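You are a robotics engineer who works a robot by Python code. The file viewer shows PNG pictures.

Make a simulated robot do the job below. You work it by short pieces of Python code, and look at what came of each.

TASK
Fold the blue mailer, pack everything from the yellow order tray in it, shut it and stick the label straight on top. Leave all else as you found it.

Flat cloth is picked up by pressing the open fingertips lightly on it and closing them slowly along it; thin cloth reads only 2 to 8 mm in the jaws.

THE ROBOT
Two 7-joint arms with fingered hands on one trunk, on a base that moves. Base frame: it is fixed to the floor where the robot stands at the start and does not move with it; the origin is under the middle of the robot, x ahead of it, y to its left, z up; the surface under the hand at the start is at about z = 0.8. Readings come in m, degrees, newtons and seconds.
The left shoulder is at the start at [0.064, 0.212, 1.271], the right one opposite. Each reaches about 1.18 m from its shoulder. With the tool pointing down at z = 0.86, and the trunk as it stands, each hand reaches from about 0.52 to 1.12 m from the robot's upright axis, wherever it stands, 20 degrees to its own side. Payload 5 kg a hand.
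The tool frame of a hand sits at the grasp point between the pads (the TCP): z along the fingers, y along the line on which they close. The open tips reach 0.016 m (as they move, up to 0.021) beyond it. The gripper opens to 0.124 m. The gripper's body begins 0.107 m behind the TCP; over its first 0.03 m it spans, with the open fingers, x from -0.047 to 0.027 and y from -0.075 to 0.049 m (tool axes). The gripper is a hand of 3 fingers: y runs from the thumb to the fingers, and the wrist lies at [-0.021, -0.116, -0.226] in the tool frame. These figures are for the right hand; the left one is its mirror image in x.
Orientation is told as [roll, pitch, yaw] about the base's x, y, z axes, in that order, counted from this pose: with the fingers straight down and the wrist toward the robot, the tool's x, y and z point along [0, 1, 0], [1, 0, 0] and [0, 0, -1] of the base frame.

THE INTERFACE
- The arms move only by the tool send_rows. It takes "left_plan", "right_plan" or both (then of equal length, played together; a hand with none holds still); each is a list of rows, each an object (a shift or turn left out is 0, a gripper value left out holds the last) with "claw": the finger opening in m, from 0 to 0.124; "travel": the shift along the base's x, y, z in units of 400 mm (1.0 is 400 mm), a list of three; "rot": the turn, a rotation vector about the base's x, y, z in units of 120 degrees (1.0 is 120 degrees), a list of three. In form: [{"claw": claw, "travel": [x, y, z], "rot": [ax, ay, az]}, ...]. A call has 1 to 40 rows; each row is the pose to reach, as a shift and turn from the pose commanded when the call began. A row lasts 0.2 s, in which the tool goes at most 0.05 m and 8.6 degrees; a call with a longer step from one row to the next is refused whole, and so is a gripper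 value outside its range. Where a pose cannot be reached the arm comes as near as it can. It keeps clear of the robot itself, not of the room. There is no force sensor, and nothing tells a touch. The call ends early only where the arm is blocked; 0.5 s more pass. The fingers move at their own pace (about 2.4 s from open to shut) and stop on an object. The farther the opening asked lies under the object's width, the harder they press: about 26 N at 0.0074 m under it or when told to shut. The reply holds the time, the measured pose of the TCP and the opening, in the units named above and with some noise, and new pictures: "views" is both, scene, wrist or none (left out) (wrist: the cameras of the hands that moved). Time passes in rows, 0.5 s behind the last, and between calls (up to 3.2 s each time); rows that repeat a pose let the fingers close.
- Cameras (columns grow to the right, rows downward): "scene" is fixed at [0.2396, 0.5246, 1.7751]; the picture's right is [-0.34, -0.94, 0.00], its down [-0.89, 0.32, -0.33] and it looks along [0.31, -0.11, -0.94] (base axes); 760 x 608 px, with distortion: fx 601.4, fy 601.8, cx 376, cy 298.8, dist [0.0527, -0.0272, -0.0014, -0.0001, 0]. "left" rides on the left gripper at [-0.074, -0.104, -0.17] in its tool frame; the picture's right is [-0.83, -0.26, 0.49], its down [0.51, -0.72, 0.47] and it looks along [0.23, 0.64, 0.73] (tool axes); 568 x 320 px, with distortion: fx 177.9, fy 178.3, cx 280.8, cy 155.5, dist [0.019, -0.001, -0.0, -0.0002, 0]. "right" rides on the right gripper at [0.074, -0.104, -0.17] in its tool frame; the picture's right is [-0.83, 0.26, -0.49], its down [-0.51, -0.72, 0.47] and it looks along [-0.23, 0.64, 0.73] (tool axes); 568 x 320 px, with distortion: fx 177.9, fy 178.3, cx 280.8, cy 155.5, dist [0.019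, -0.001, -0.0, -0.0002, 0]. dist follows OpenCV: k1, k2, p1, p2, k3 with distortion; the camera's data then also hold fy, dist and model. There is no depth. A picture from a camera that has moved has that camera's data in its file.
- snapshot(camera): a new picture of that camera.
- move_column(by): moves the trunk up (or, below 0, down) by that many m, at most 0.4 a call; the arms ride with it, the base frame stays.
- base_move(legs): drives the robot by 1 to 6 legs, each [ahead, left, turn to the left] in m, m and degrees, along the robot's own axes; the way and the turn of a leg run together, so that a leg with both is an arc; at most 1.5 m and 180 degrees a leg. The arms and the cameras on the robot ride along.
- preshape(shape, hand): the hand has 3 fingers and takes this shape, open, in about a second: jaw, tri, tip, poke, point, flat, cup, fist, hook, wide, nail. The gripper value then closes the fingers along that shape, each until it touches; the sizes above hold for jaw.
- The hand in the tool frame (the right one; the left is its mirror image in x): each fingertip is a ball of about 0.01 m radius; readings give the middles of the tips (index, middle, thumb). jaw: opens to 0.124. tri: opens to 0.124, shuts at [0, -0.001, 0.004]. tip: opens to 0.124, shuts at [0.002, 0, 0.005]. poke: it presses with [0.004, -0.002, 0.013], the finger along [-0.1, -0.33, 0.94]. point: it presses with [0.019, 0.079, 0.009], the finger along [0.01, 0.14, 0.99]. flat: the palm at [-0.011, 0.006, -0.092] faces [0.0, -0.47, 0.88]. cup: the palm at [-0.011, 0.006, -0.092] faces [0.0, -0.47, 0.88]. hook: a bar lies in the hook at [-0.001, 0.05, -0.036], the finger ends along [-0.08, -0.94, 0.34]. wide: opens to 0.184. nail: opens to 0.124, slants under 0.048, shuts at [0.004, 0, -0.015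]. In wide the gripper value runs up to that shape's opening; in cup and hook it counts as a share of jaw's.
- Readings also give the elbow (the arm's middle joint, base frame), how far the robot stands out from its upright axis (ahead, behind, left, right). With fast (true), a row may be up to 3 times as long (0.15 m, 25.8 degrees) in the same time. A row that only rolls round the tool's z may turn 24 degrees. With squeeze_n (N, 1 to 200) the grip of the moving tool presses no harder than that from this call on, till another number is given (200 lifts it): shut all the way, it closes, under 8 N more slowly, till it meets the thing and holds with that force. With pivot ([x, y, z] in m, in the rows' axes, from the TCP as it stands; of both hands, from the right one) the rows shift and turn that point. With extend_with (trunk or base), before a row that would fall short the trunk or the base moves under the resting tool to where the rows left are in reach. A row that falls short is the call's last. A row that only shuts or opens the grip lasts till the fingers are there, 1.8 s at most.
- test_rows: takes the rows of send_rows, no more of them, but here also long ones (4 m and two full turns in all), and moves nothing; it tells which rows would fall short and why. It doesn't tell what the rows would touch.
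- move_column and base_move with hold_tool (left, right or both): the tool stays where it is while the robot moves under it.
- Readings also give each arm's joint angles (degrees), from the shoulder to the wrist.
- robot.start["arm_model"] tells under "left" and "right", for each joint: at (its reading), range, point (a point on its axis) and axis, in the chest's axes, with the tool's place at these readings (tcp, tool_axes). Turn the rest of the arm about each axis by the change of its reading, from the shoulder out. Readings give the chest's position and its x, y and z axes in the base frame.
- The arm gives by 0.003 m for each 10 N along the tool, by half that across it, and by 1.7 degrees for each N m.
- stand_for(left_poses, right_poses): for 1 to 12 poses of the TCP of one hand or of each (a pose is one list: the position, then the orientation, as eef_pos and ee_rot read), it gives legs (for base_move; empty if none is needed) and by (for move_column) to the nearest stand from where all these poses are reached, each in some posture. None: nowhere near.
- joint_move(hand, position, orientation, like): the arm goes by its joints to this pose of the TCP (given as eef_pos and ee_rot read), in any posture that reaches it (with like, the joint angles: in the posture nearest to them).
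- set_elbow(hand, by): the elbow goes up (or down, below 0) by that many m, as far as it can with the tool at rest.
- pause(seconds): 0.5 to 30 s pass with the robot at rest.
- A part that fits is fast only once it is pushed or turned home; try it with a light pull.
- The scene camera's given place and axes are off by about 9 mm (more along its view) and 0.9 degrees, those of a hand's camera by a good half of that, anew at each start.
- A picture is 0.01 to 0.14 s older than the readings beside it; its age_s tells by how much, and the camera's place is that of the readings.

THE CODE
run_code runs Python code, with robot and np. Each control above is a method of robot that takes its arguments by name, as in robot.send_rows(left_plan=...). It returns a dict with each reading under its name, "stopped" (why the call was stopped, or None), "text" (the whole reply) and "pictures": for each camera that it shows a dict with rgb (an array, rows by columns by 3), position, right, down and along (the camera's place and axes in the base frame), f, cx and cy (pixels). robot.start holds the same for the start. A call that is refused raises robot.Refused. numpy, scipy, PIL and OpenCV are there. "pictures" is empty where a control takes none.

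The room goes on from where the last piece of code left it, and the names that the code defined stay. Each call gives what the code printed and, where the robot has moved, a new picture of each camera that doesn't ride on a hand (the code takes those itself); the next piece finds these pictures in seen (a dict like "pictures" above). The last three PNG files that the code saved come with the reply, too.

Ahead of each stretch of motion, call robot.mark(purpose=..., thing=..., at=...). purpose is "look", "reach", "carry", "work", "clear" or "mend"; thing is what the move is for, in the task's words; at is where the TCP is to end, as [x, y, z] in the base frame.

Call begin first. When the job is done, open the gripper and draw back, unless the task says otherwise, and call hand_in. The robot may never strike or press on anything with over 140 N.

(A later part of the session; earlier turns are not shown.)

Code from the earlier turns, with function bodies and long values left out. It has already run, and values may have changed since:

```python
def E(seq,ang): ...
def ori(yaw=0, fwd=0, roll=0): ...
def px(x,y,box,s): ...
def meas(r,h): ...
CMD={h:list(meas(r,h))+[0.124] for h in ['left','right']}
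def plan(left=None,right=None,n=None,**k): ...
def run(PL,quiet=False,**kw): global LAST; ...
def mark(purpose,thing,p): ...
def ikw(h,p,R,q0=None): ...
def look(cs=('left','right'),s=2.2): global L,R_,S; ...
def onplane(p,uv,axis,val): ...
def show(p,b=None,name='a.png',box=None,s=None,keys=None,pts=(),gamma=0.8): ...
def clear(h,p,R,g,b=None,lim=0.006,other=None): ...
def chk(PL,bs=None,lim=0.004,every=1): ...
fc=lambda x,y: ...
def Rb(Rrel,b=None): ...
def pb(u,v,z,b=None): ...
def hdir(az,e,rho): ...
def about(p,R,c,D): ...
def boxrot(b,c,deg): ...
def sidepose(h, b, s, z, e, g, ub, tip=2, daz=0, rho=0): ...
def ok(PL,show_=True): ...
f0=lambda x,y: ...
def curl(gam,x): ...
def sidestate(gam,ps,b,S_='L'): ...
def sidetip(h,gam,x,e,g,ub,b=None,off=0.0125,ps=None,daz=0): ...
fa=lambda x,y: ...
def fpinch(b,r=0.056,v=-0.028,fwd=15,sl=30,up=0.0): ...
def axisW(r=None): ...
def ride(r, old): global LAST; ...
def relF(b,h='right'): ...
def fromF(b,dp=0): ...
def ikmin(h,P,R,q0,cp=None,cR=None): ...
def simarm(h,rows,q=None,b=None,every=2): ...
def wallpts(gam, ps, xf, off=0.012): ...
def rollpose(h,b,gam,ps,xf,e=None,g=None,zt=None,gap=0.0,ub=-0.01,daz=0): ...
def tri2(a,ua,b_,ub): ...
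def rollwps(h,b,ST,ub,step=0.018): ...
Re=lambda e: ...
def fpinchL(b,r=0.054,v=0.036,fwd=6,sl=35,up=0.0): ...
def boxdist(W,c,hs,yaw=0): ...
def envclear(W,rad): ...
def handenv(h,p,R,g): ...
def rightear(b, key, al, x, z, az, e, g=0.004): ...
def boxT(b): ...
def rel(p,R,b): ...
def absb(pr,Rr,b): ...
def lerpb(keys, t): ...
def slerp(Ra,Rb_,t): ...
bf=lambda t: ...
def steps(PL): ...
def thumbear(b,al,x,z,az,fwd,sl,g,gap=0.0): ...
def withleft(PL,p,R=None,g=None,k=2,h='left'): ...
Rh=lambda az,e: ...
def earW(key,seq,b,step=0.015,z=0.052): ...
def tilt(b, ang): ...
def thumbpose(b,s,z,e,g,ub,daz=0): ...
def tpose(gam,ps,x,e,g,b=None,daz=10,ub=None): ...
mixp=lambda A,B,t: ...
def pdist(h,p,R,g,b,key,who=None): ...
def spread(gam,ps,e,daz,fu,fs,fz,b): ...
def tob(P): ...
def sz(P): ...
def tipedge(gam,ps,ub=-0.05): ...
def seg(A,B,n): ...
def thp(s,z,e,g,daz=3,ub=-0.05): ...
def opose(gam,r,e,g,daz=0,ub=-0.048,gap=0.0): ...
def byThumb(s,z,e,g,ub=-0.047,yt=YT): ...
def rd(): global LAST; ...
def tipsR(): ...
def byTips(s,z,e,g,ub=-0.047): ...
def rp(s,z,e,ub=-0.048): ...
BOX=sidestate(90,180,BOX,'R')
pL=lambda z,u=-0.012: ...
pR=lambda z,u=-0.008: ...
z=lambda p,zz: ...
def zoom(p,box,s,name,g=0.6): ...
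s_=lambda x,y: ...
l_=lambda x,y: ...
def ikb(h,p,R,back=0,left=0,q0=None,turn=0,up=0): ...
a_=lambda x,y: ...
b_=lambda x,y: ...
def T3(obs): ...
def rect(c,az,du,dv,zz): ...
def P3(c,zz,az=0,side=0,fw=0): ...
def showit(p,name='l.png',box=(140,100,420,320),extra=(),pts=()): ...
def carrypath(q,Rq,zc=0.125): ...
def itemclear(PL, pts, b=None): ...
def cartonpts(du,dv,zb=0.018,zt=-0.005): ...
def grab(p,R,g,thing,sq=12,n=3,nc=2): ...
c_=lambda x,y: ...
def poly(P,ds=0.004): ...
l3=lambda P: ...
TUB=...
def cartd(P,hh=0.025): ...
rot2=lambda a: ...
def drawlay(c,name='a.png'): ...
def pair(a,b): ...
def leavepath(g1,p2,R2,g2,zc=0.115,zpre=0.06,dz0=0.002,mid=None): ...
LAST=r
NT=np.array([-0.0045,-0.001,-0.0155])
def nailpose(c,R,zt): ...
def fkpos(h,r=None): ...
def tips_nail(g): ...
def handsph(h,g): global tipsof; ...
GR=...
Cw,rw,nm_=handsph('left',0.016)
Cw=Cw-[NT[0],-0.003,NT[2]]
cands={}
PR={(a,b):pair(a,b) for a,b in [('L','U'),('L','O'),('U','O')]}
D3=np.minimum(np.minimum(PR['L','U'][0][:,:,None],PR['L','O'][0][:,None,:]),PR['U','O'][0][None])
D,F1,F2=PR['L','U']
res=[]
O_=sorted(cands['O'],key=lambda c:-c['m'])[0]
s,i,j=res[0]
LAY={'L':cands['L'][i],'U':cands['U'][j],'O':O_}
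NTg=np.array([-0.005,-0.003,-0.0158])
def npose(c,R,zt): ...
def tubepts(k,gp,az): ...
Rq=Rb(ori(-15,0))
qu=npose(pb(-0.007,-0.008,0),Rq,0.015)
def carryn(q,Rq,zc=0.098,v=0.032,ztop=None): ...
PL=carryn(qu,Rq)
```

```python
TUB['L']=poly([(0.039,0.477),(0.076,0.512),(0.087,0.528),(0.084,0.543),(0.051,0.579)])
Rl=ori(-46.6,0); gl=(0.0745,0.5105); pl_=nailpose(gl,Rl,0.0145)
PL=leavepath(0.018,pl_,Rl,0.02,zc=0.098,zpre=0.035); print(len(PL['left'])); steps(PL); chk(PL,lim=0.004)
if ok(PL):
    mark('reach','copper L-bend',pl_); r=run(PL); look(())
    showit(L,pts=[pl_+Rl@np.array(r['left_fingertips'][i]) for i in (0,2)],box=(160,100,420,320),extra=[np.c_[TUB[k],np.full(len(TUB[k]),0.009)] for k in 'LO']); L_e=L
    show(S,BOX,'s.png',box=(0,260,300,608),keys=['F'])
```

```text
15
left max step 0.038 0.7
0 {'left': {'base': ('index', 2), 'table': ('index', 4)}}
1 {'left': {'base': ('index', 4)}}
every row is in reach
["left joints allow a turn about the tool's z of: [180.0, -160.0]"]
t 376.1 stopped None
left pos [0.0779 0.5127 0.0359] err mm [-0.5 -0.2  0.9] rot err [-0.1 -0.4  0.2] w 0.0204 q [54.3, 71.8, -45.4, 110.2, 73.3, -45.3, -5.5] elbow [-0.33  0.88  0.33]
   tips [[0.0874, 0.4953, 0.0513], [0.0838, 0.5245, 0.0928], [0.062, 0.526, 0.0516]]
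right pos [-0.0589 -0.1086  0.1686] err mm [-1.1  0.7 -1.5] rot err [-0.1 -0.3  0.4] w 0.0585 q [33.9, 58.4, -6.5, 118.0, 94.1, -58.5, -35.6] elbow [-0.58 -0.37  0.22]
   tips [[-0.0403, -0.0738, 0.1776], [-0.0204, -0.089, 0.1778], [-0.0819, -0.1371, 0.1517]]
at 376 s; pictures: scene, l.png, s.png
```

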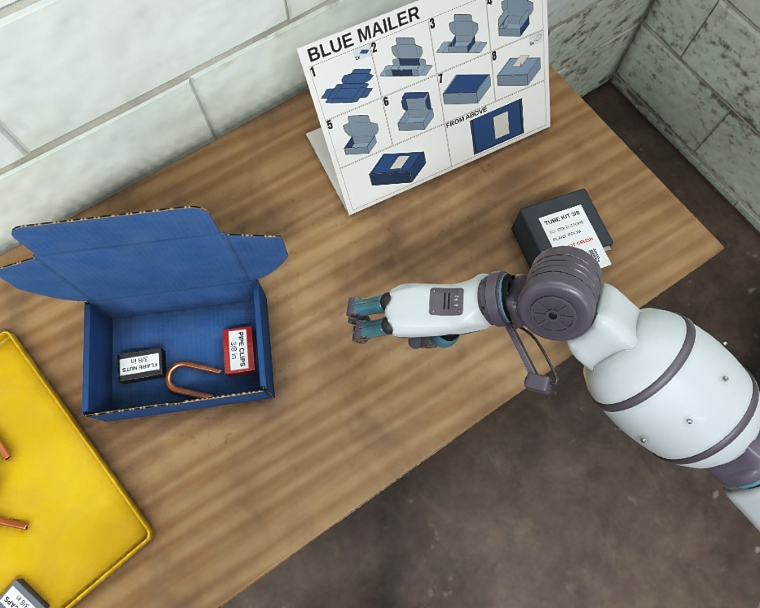

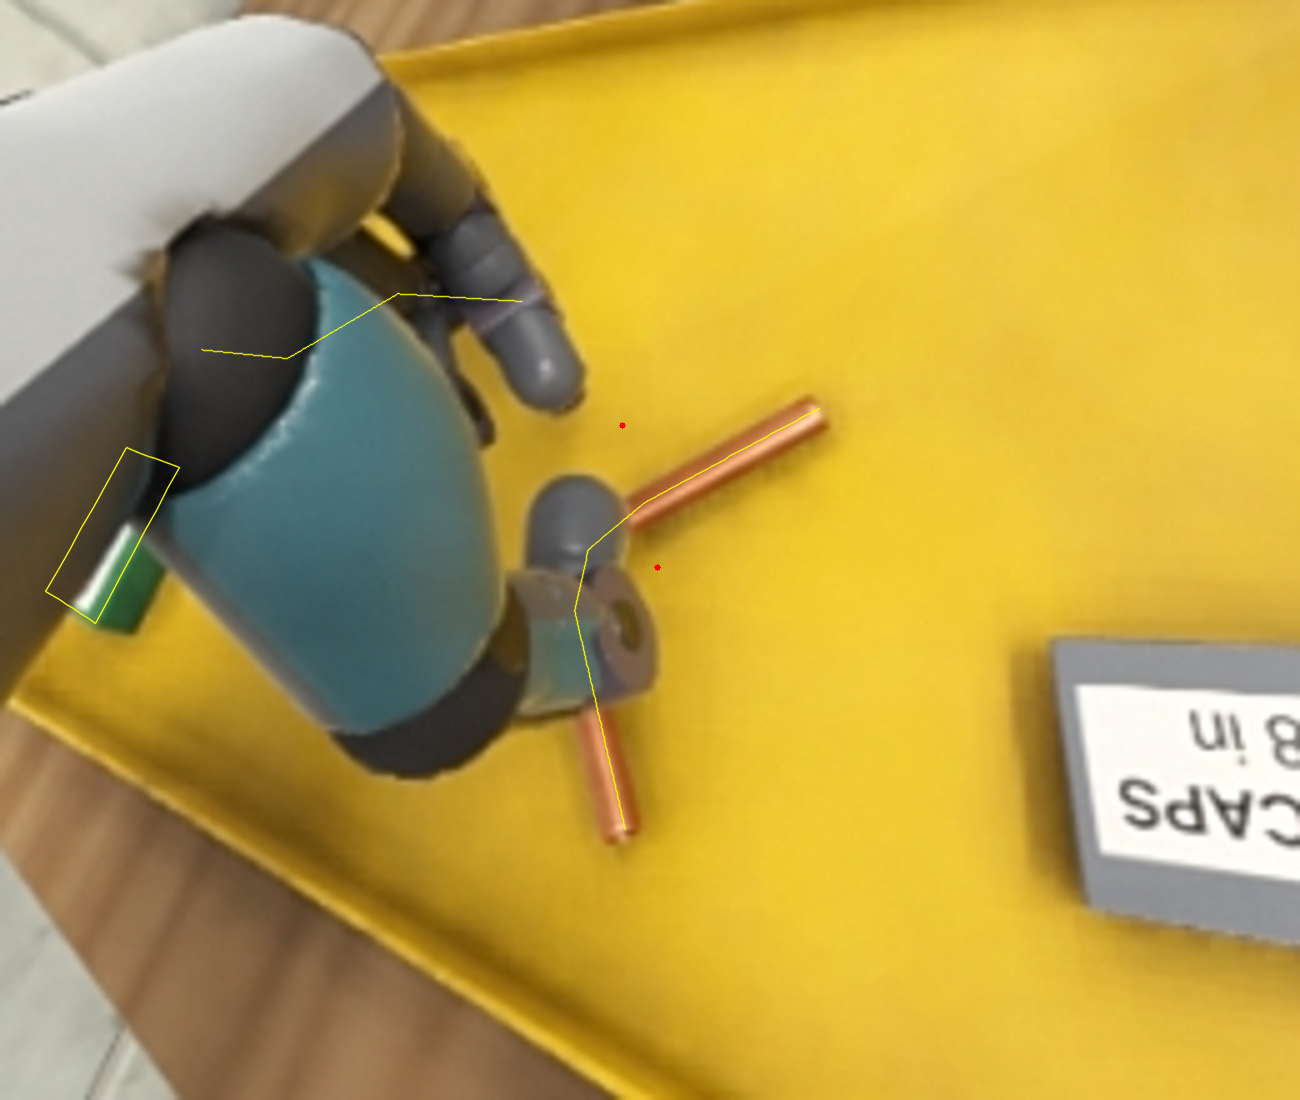

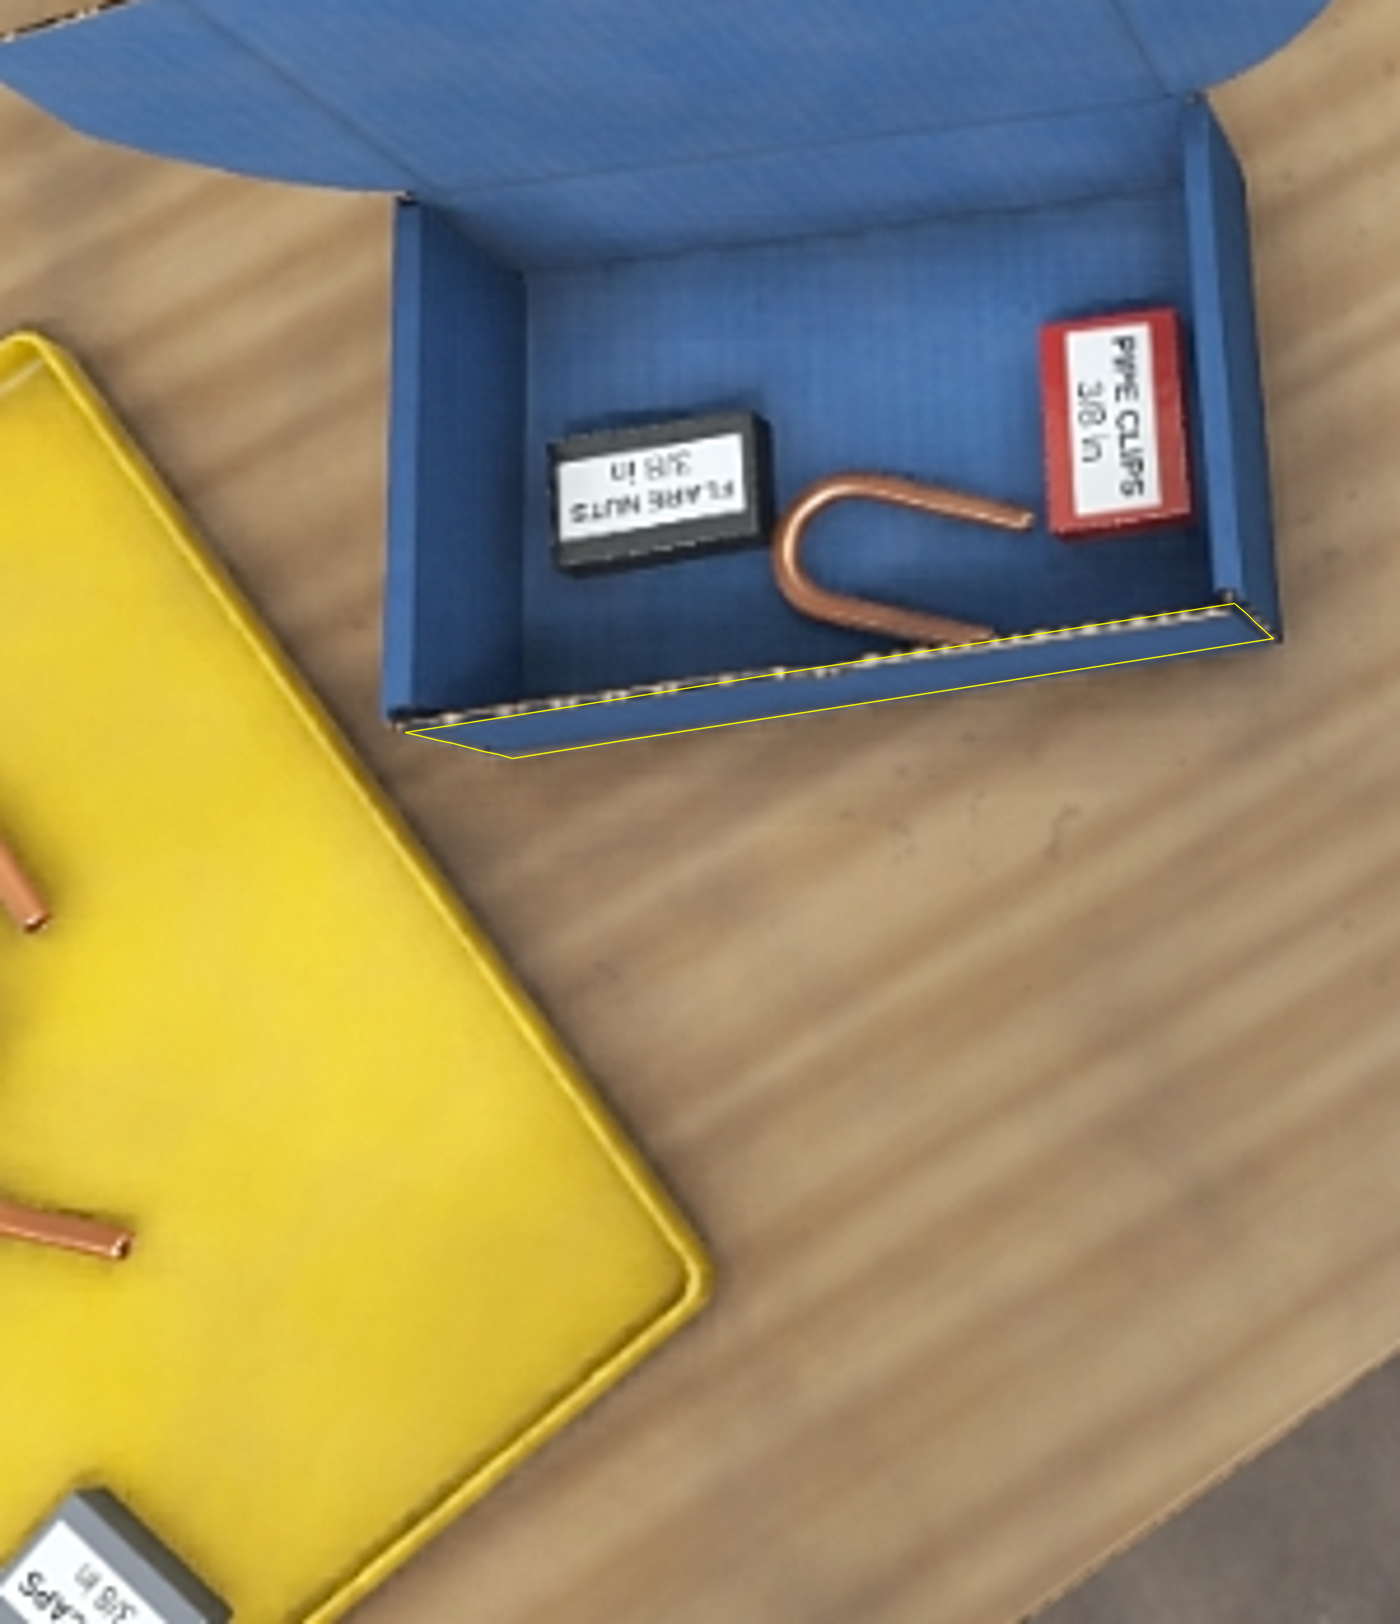

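```python
def nailgrab(p,R,thing,q):
    p0=CMD['left'][0]; mark('reach',thing,p)
    r=run({'left':[(p0+(p-p0)*t-[0,0,0.001*(t==1)],R,0.02) for t in (0.5,0.82,0.95,1)]},quiet=True)
    print('err',((meas(r,'left')[0]-p)*1000).round(1),r['left_fingertips'])
    r=run({'left':[(p,R,0.0)]*4},quiet=True,squeeze_n=5); print(r['left_fingertips'],r['left_gripper_width'])
    mark('carry',thing,q)
    r=run({'left':[(p+[0,0,d],R,0.0) for d in (0.006,0.014,0.022,0.032)]},quiet=True); print(r['left_fingertips'],r['left_gripper_width']); look(())
sb=(0,260,300,608); sS=lambda x,y:px(x,y,sb,1400/300)
Ub=np.array([tob(onplane(S,sS(*c),2,0.007)) for c in [(1028,520),(865,485),(810,500),(785,550),(820,605),(990,638)]]); print(Ub.round(3))
print('red',[tob(onplane(S,sS(*c),2,0.021)).round(3) for c in [(1040,325),(1175,307),(1190,510),(1050,530)]])
print('black',[tob(onplane(S,sS(*c),2,0.022)).round(3) for c in [(548,440),(755,410),(760,535),(553,565)]])
Rq=Rb(E('y',-12)@ori(-86,0)); ql=npose(pb(0.045,-0.027,0),Rq,0.0175); print(Rq[:,2].round(2),clear('left',ql,Rq,0.016,BOX,0.02),ikw('left',ql,Rq))
Tb=np.array([tob(ql+Rq@t) for t in tubepts('L',gl,-46.6)]); print(Tb[[0,len(Tb)//2,-1]].round(3),Tb.min(0).round(3),Tb.max(0).round(3))
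C,rad,nm=handsph('left',0.016); Wb=np.array([tob(ql+Rq@c) for c in C]); d=cartd(Wb)-rad; print(nm[d.argmin()],d.min())
pl_=pl_+ori(-46.6,0)@[0,-0.001,0]
nailgrab(pl_,Rl,'copper L-bend',ql)
showit(L,box=(160,100,420,320),extra=[np.c_[TUB[k],np.full(len(TUB[k]),0.041)] for k in 'L'])
```

```text
[[-0.033 -0.05   0.007]
 [-0.012  0.006  0.007]
 [-0.014  0.025  0.007]
 [-0.031  0.034  0.007]
 [-0.052  0.023  0.007]
 [-0.073 -0.034  0.007]]
red [array([ 0.033, -0.062,  0.021]), array([ 0.032, -0.109,  0.021]), array([-0.042, -0.108,  0.021]), array([-0.041, -0.06 ,  0.021])]
black [array([0.017, 0.108, 0.022]), array([0.017, 0.038, 0.022]), array([-0.028,  0.038,  0.022]), array([-0.028,  0.107,  0.022])]
[ 0.19 -0.09 -0.98] {'base': ('index', 4), 'B': ('middle', 10), 'lid': ('heel', 13), 'table': ('index', 6)} (array([ 82.,  24., -65.,  74.,  88., -64., -70.]), np.float64(0.0), np.float64(0.0), array([-0.11,  0.56,  0.24]))
[[-0.001 -0.03   0.001]
 [ 0.063 -0.022  0.014]
 [ 0.071  0.041  0.016]] [-0.001 -0.03   0.001] [0.074 0.041 0.016]
index 0.0021062638678040514
["left joints allow a turn about the tool's z of: [180.0, -110.0]"]
err [-1.3 -0.2  1.4] [[-0.0051, 0.0192, -0.0153], [0.0126, -0.0042, -0.0569], [-0.0034, -0.02, -0.0161]]
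["left joints allow a turn about the tool's z of: [180.0, -110.0]"]
[[-0.0059, 0.0106, -0.0154], [0.0137, -0.004, -0.0599], [-0.0033, -0.0136, -0.0174]] 0.0057
["left joints allow a turn about the tool's z of: [180.0, -160.0]"]
[[-0.0059, 0.01, -0.0142], [0.0129, -0.0025, -0.0691], [-0.0022, -0.0127, -0.0175]] 0.0028
at 380 s; pictures: scene, l.png
```

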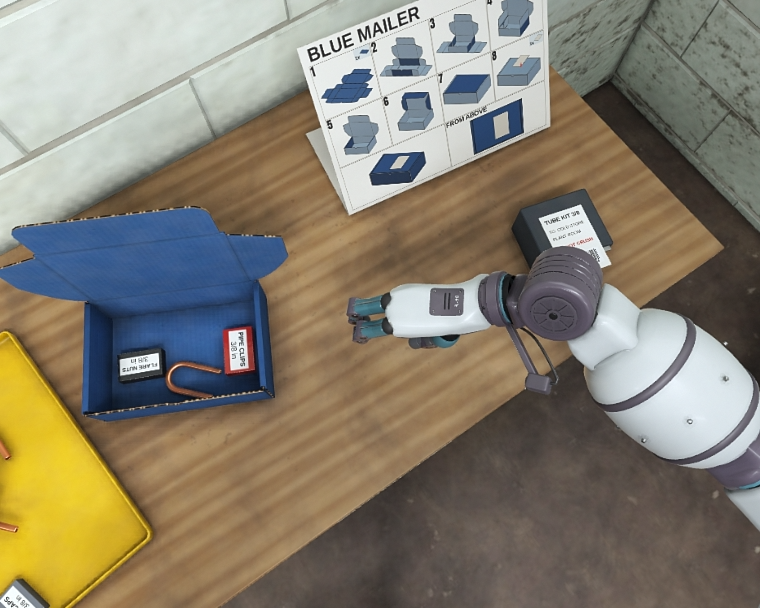

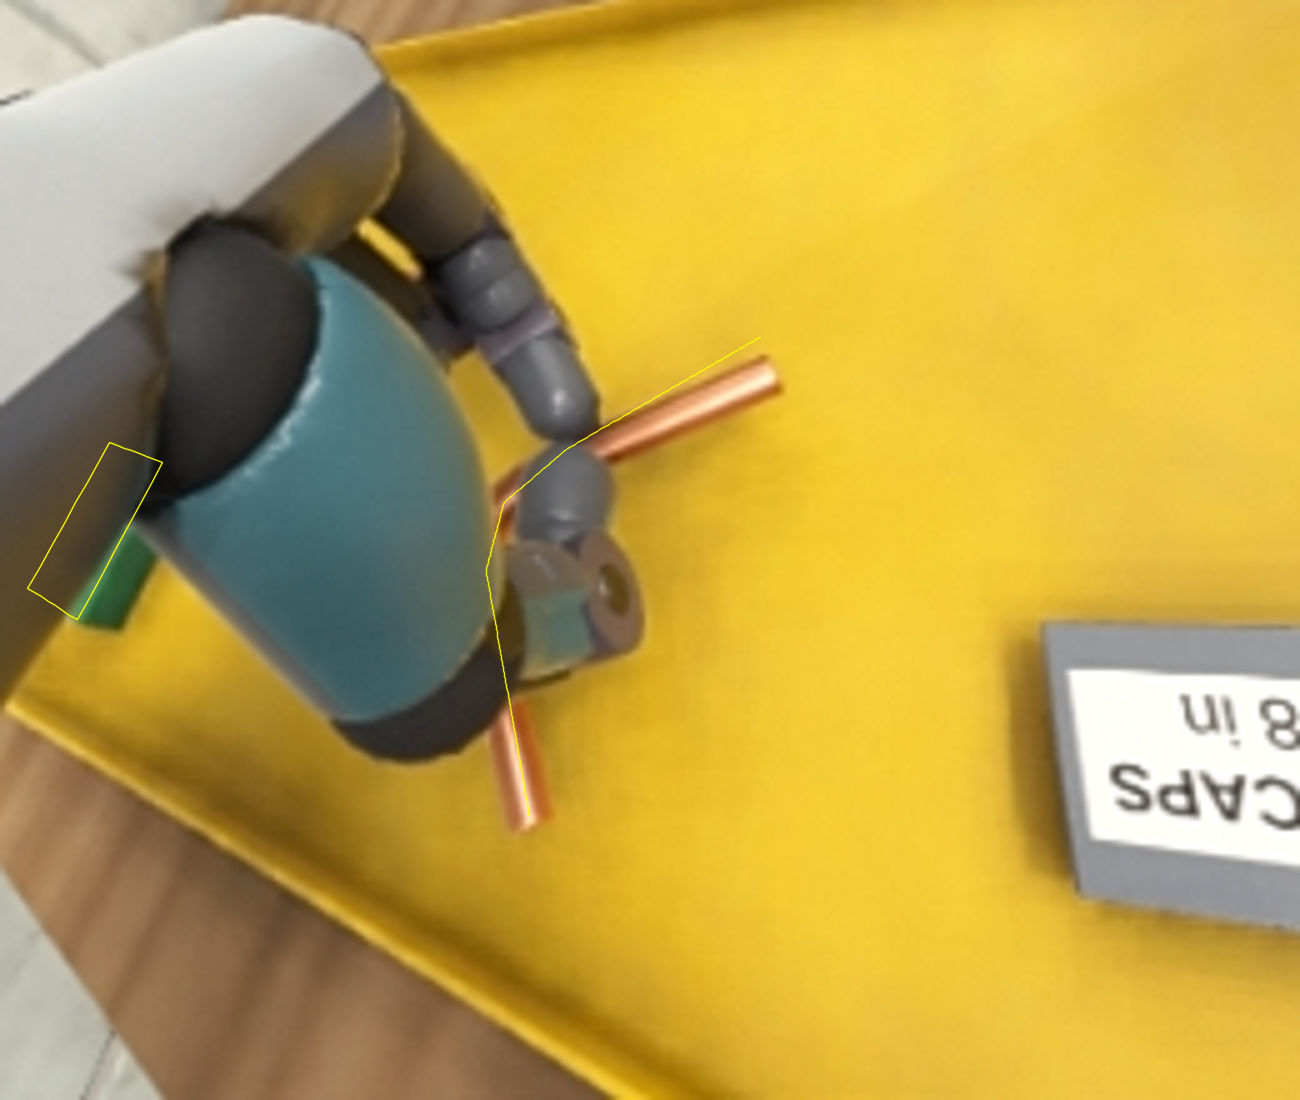

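```python
Rq=Rb(E('y',-9)@ori(-84,0)); ql=npose(pb(0.041,-0.022,0),Rq,0.017); print(clear('left',ql,Rq,0.016,BOX,0.02))
Tb=np.array([tob(ql+Rq@t) for t in tubepts('L',gl,-46.6)]); print(Tb[[0,len(Tb)//2,-1]].round(3))
PL=carryn(ql,Rq); print(len(PL['left']),itemclear(PL,tubepts('L',gl,-46.6))); chk(PL,lim=0.005); steps(PL); simarm('left',PL['left'],every=6)
if ok(PL):
    mark('carry','copper L-bend',ql); r=run(PL); print(r['left_fingertips']); look(()); show(L,BOX,'l.png',box=(140,60,500,320))
```

```text
{'base': ('index', 4), 'B': ('middle', 12), 'lid': ('heel', 11), 'tuck': ('wrist', 19), 'table': ('index', 6)}
[[-0.006 -0.027  0.002]
 [ 0.059 -0.017  0.013]
 [ 0.065  0.047  0.014]]
19 (18, ('B', 18))
18 {'left': {'base': ('index', 4)}}
left max step 0.0316 5.3
0 [0.079 0.51  0.048] [ 55  71 -45 111  74 -47  -6] 0.0 0.0 el [-0.33  0.88  0.33] env 176 box 371
6 [0.116 0.346 0.098] [ 70  53 -49 104  80 -62 -29] 0.0 0.0 el [-0.22  0.78  0.27] env 173 box 265
12 [0.158 0.161 0.098] [ 81  30 -55  84  86 -73 -58] 0.0 0.0 el [-0.11  0.6   0.25] env 151 box 125
18 [0.169 0.115 0.002] [ 79  22 -58  73  84 -69 -68] 0.0 0.0 el [-0.12  0.55  0.22] env 106 box 68
every row is in reach
["left joints allow a turn about the tool's z of: [120.0, -200.0]"]
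t 384.1 stopped None
left pos [0.1693 0.1129 0.0026] err mm [ 0.4 -1.8  0.4] rot err [ 0.  -0.4 -0.1] w 0.0027 q [78.6, 22.6, -58.4, 73.1, 84.1, -68.5, -67.6] elbow [-0.11  0.55  0.22]
   tips [[0.1584, 0.1064, 0.0158], [0.172, 0.1157, 0.0728], [0.1689, 0.1268, 0.0193]]
right pos [-0.0591 -0.1088  0.1684] err mm [-1.4  0.5 -1.7] rot err [-0.  -0.2  0.4] w 0.0585 q [33.8, 58.3, -6.5, 118.0, 94.1, -58.5, -35.7] elbow [-0.58 -0.37  0.22]
   tips [[-0.0406, -0.0739, 0.1774], [-0.0206, -0.0892, 0.1776], [-0.0821, -0.1373, 0.1515]]
[[-0.0059, 0.01, -0.0142], [0.0129, -0.0025, -0.0691], [-0.0022, -0.0127, -0.0175]]
at 384 s; pictures: scene, l.png
```

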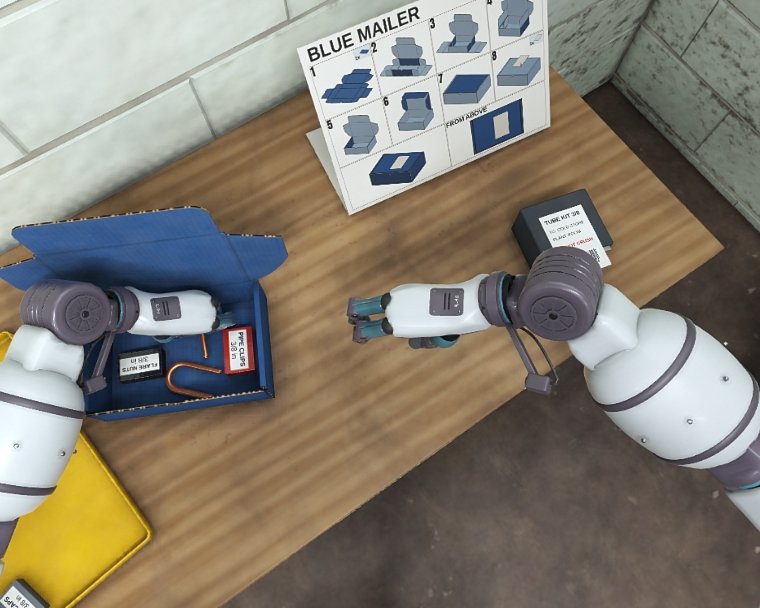

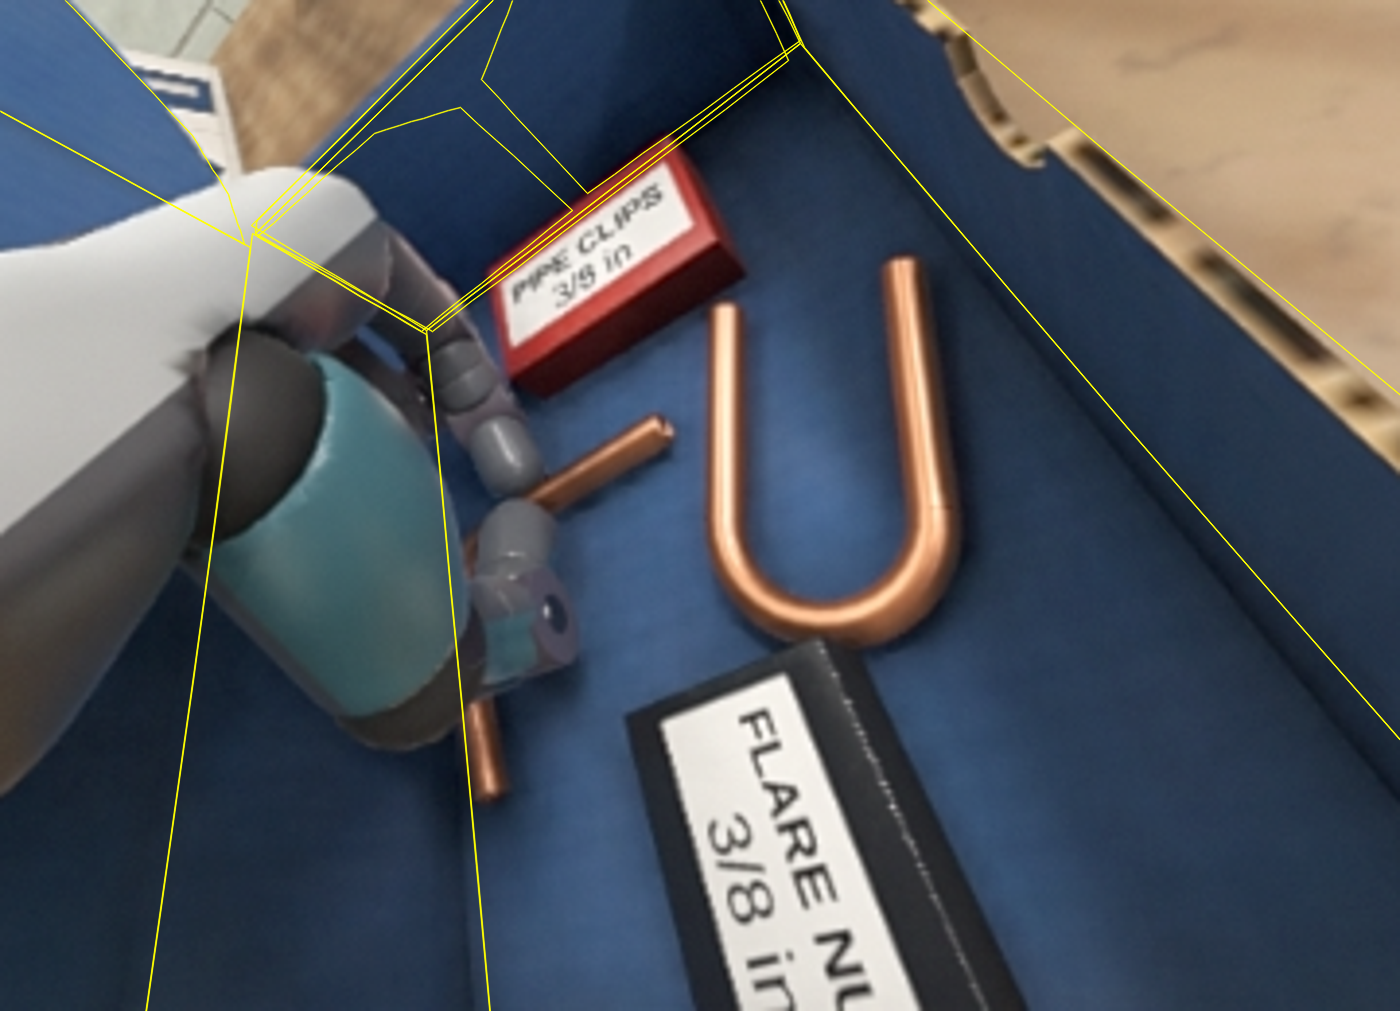

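```python
Ro_=ori(-50.3,0); go=(0.226,0.4868); po=nailpose(go,Ro_,0.0145)
PL=leavepath(0.018,po,Ro_,0.02,zc=0.098,zpre=0.035,mid=(z(pb(-0.03,0.17,0),0.1),ori(-78,2),0.02)); print(len(PL['left'])); steps(PL); chk(PL,lim=0.007)
if ok(PL):
    mark('reach','copper offset bend',po); r=run(PL); look(())
    showit(L,pts=[po+Ro_@np.array(r['left_fingertips'][i]) for i in (0,2)],box=(160,100,420,320),extra=[np.c_[TUB[k],np.full(len(TUB[k]),0.009)] for k in 'O']); L_f=L
    show(S,BOX,'s.png',box=(0,260,300,608),keys=['F'])
```

```text
15
left max step 0.0394 7.2
0 {'left': {'base': ('index', 4), 'table': ('index', 6)}}
1 {'left': {'base': ('index', 6)}}
every row is in reach
["left joints allow a turn about the tool's z of: [150.0, -180.0]"]
t 388.4 stopped None
left pos [0.2302 0.4917 0.0359] err mm [0.1 2.8 0.9] rot err [ 0.1 -0.2  0. ] w 0.0195 q [68.4, 54.0, -46.6, 84.6, 79.2, -56.2, -24.7] elbow [-0.23  0.79  0.27]
   tips [[0.2387, 0.473, 0.0504], [0.2369, 0.5025, 0.0929], [0.2151, 0.507, 0.0525]]
right pos [-0.059  -0.1086  0.1687] err mm [-1.2  0.7 -1.4] rot err [-0.1 -0.3  0.4] w 0.0585 q [33.7, 58.3, -6.6, 117.9, 94.0, -58.5, -35.8] elbow [-0.58 -0.37  0.22]
   tips [[-0.0404, -0.0738, 0.1777], [-0.0205, -0.089, 0.1779], [-0.082, -0.1371, 0.1518]]
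at 388 s; pictures: scene, l.png, s.png
```

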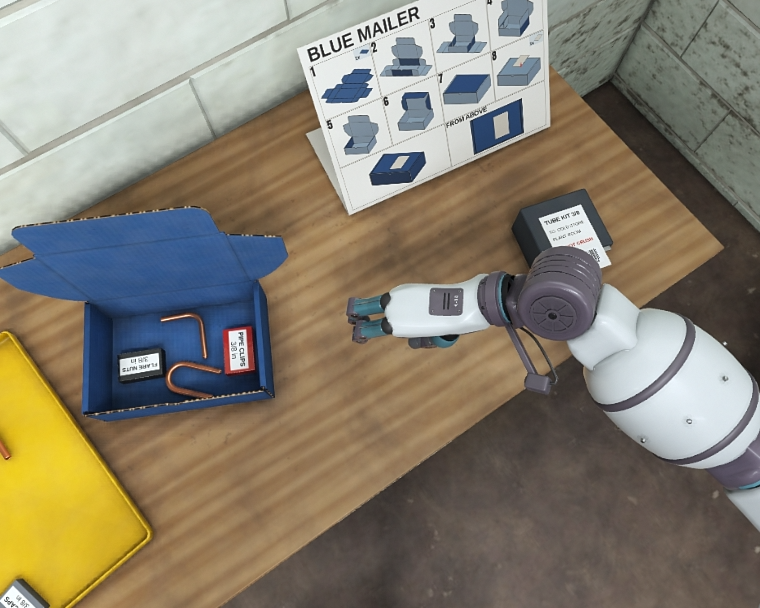

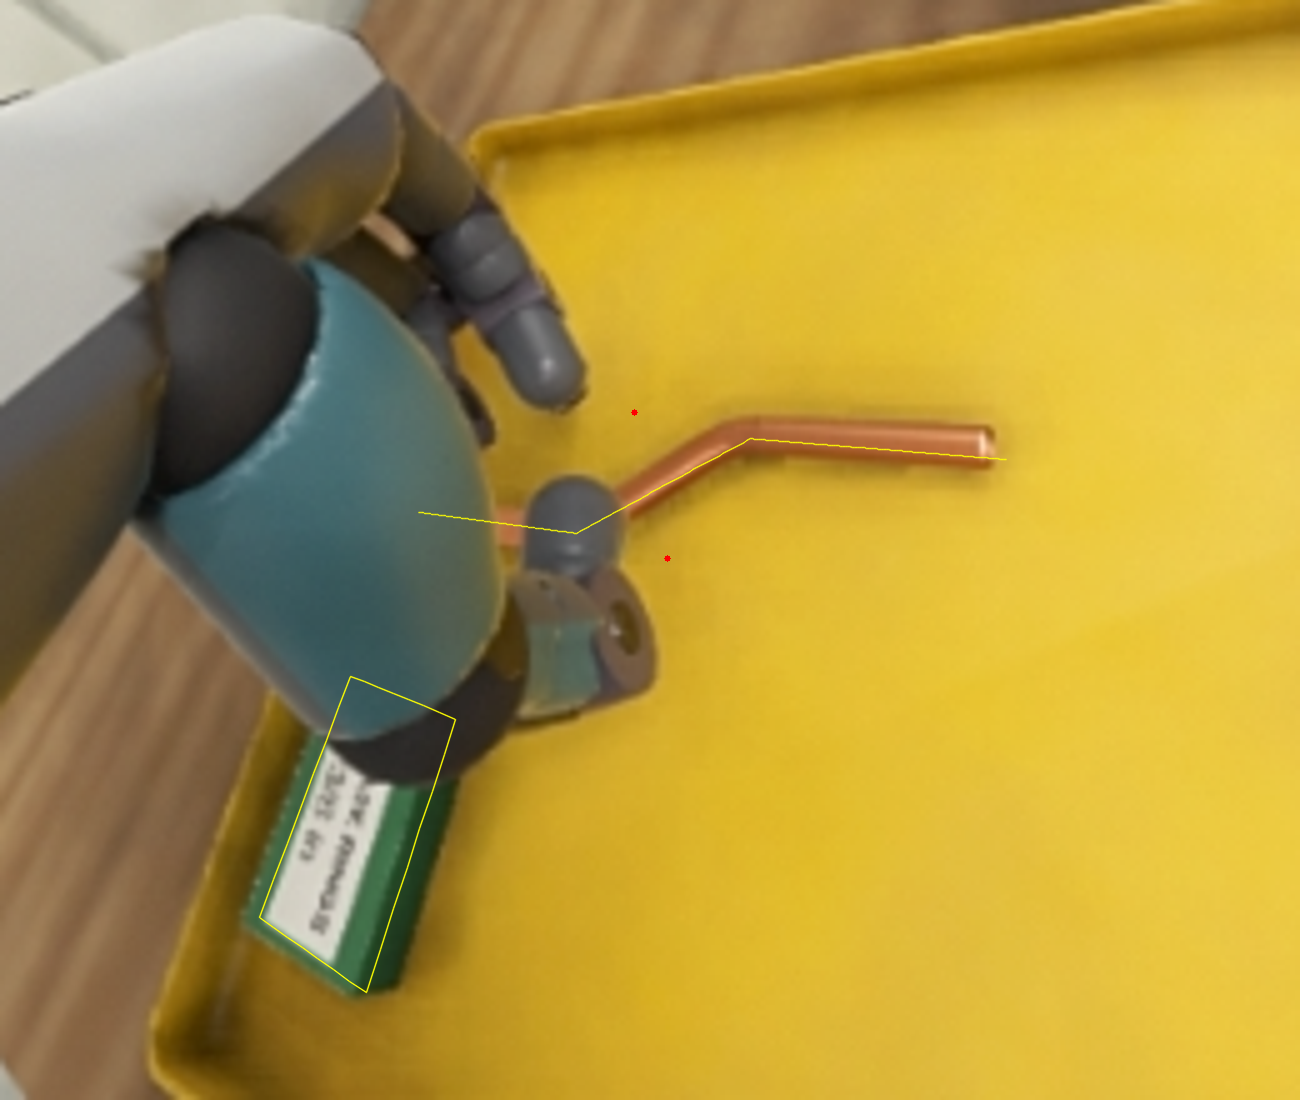

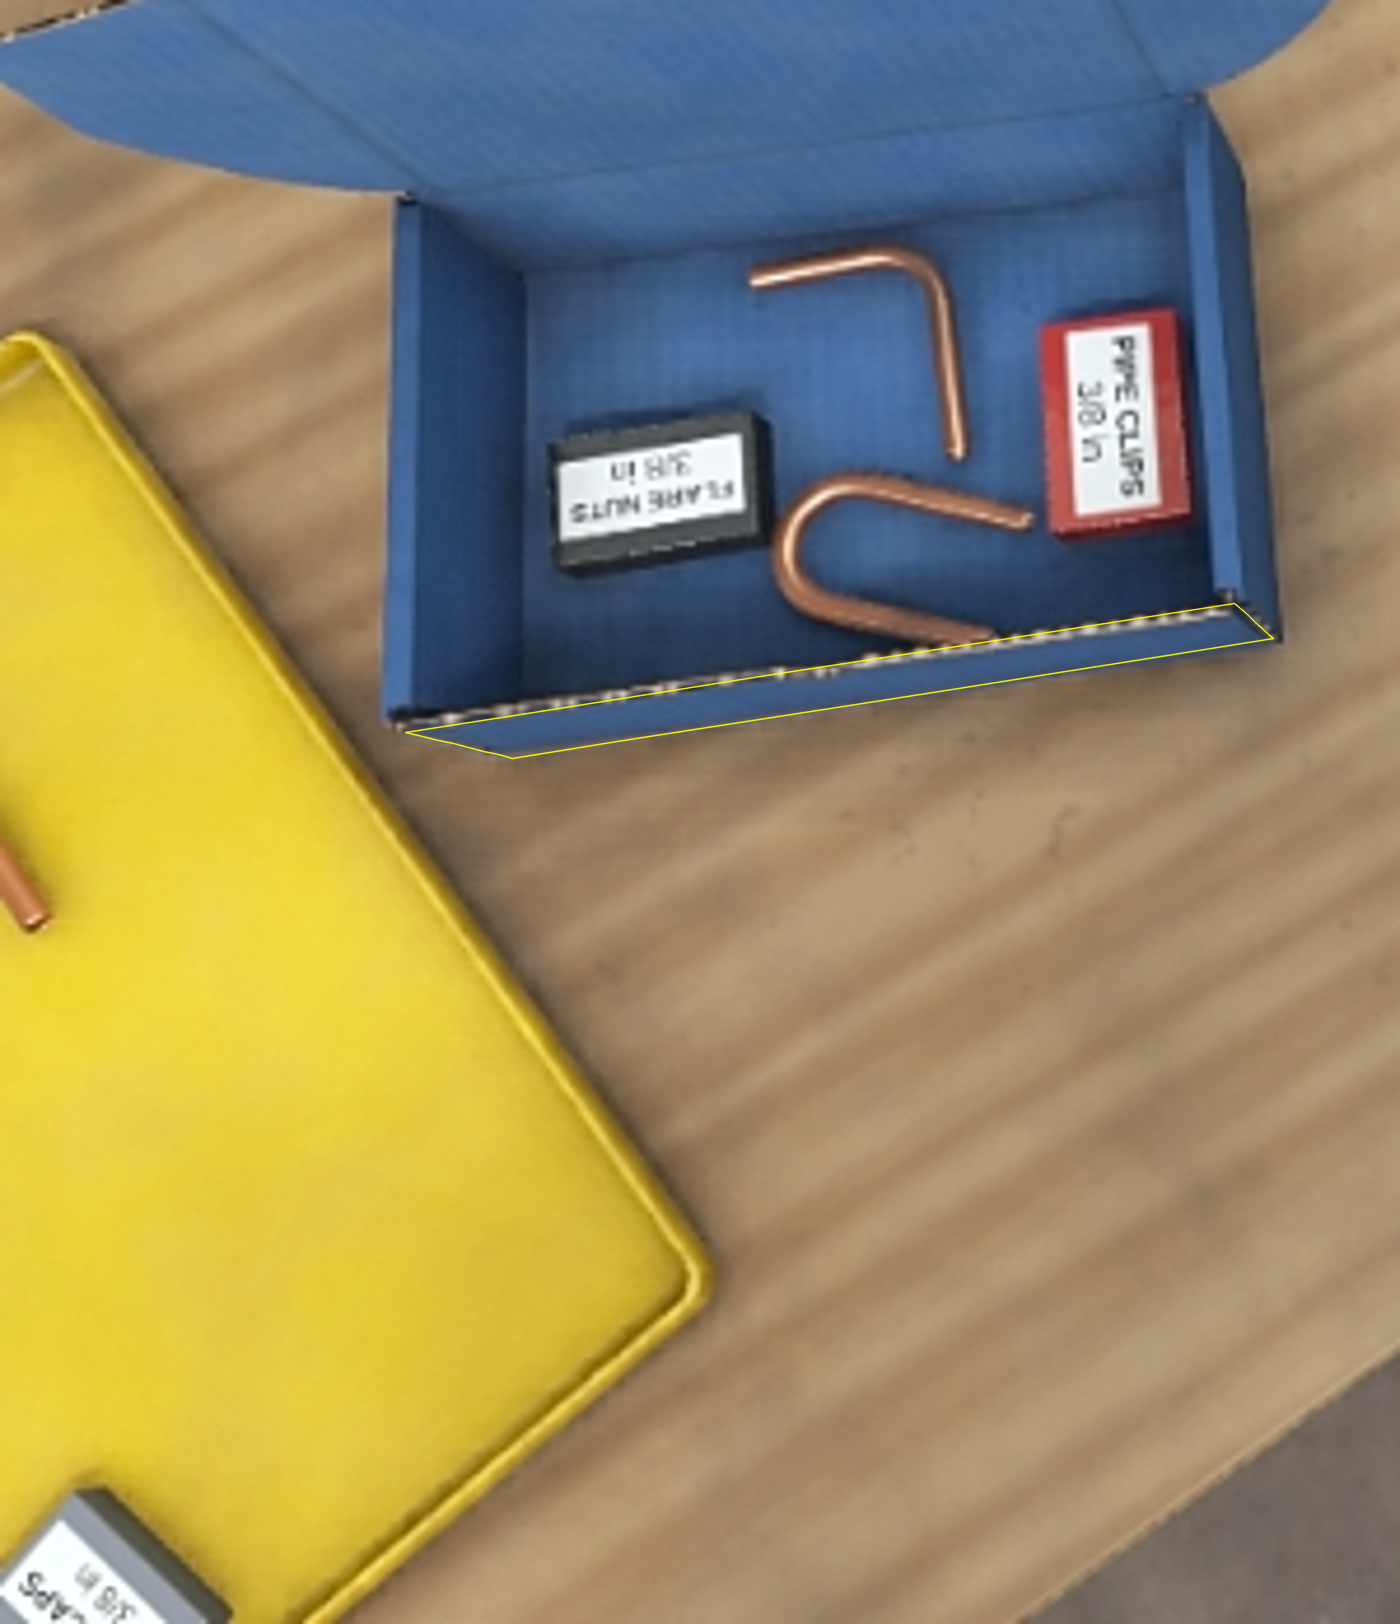

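```python
TUB['O']=TUB['O']+[0.002,0.0]
go=(0.228,0.4868); po=nailpose(go,Ro_,0.0145)
Rq=Rb(ori(-27,0)); qo=npose(pb(0.006,-0.003,0),Rq,0.0245); print(clear('left',qo,Rq,0.016,BOX,0.02))
Tb=np.array([tob(qo+Rq@t) for t in tubepts('O',go,-50.3)]); print(Tb[[0,len(Tb)//3,2*len(Tb)//3,-1]].round(3),(cartd(Tb)-0.005).min())
nailgrab(po,Ro_,'copper offset bend',qo)
showit(L,box=(160,100,420,320),extra=[np.c_[TUB[k],np.full(len(TUB[k]),0.041)] for k in 'O'])
```

```text
{'base': ('index', 11), 'B': ('middle', 18), 'lid': ('middle', 16), 'table': ('index', 13)}
[[-0.058 -0.055  0.018]
 [-0.009 -0.028  0.018]
 [ 0.018  0.021  0.018]
 [ 0.068  0.05   0.018]] 0.00814295265580511
["left joints allow a turn about the tool's z of: [140.0, -190.0]"]
err [-0.6  1.8 -0.1] [[-0.0051, 0.0203, -0.0149], [0.0122, -0.0039, -0.057], [-0.0018, -0.0214, -0.0166]]
["left joints allow a turn about the tool's z of: [140.0, -190.0]"]
[[-0.005, 0.0106, -0.015], [0.0121, -0.0039, -0.0587], [-0.0029, -0.0142, -0.0165]] 0.0048
["left joints allow a turn about the tool's z of: [140.0, -190.0]"]
[[-0.0069, 0.0103, -0.0144], [0.0123, -0.0034, -0.0684], [-0.003, -0.0128, -0.0158]] 0.0017
at 392 s; pictures: scene, l.png
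```

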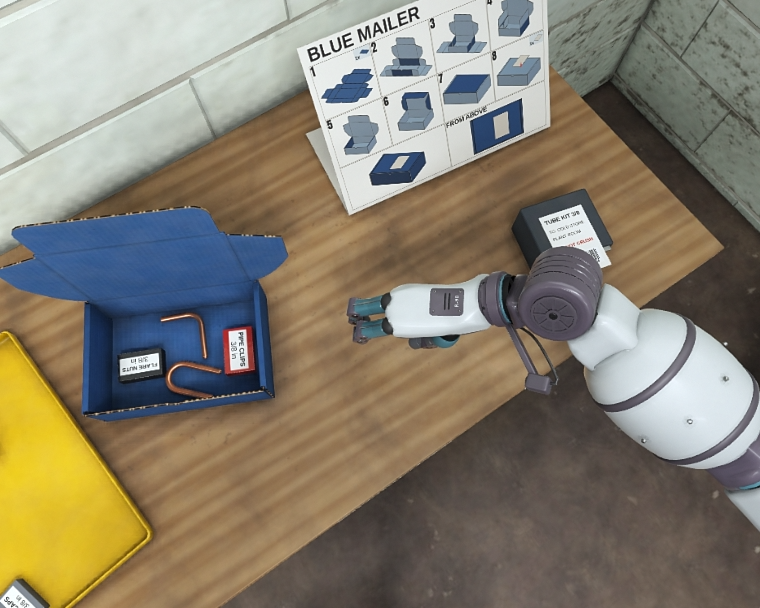

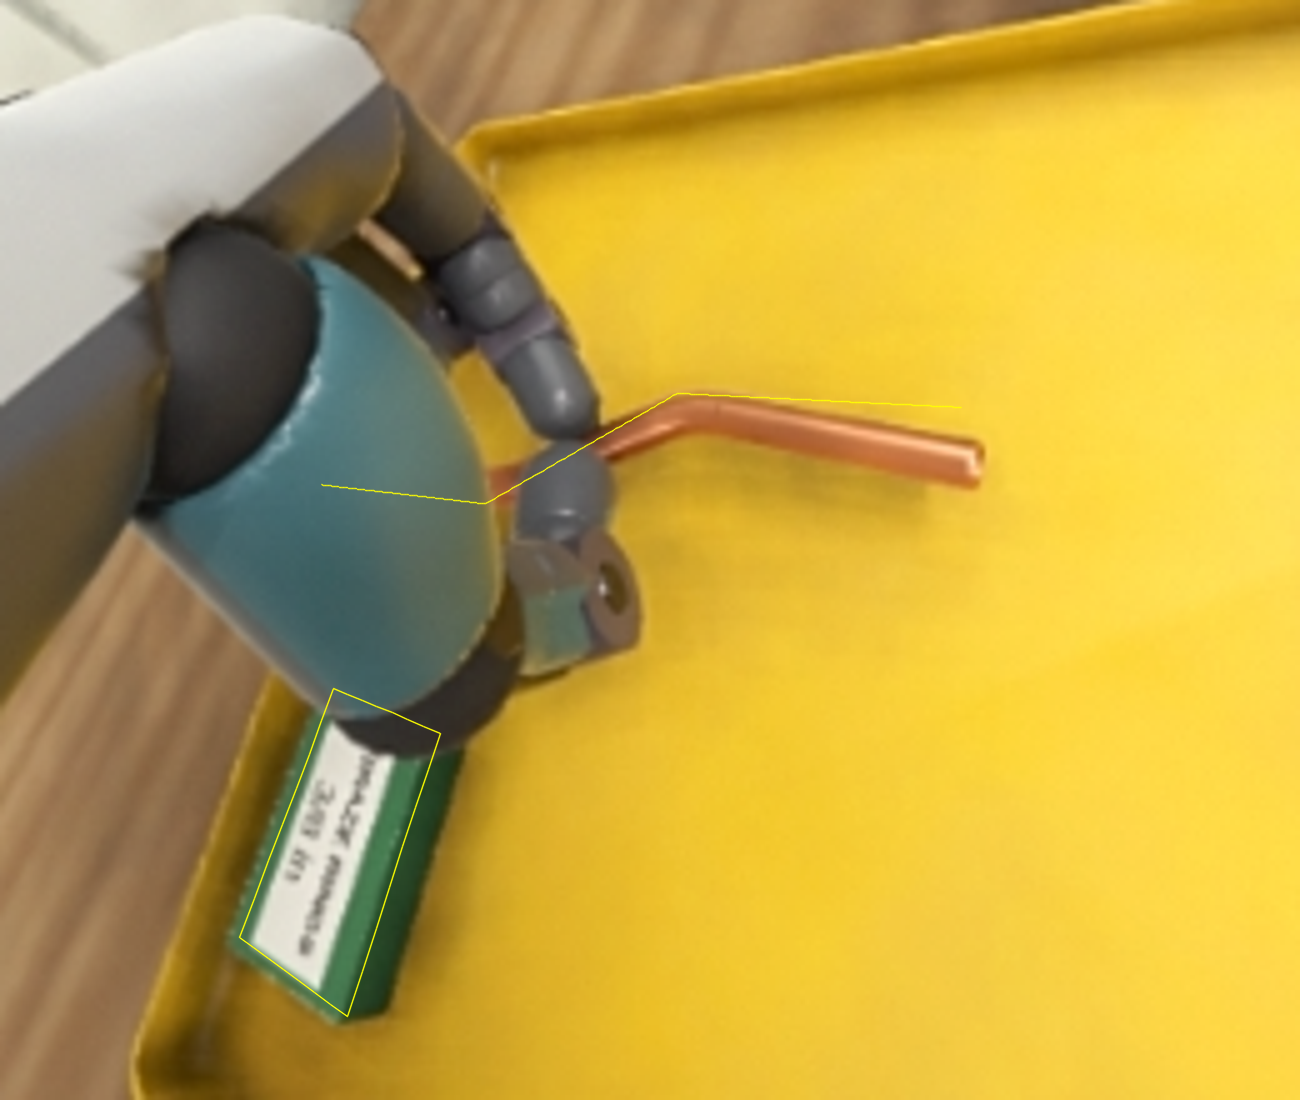

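```python
p,R=meas(LAST,'left'); G=p+R@(NTg+[0,0,0.007]); uv=px(978,465,(160,100,420,320),5)
for zz in (0.025,0.03,0.035,0.04):
    X=onplane(L,uv,2,zz); d=X-G; print(zz,round(np.linalg.norm(d),4),round(np.degrees(np.arctan2(-d[1],-d[0])),1))
print(G, np.linalg.norm(TUB['O'][0]-go), np.degrees(np.arctan2(*(go-TUB['O'][0])[::-1])))
```

```text
0.025 0.0814 12.8
0.03 0.0814 11.6
0.035 0.0817 10.5
0.04 0.0824 9.3
[0.22594019 0.4872635  0.0406737 ] 0.08222432730037992 16.09854162244756
at 392 s; pictures: none, as the robot has not moved
```

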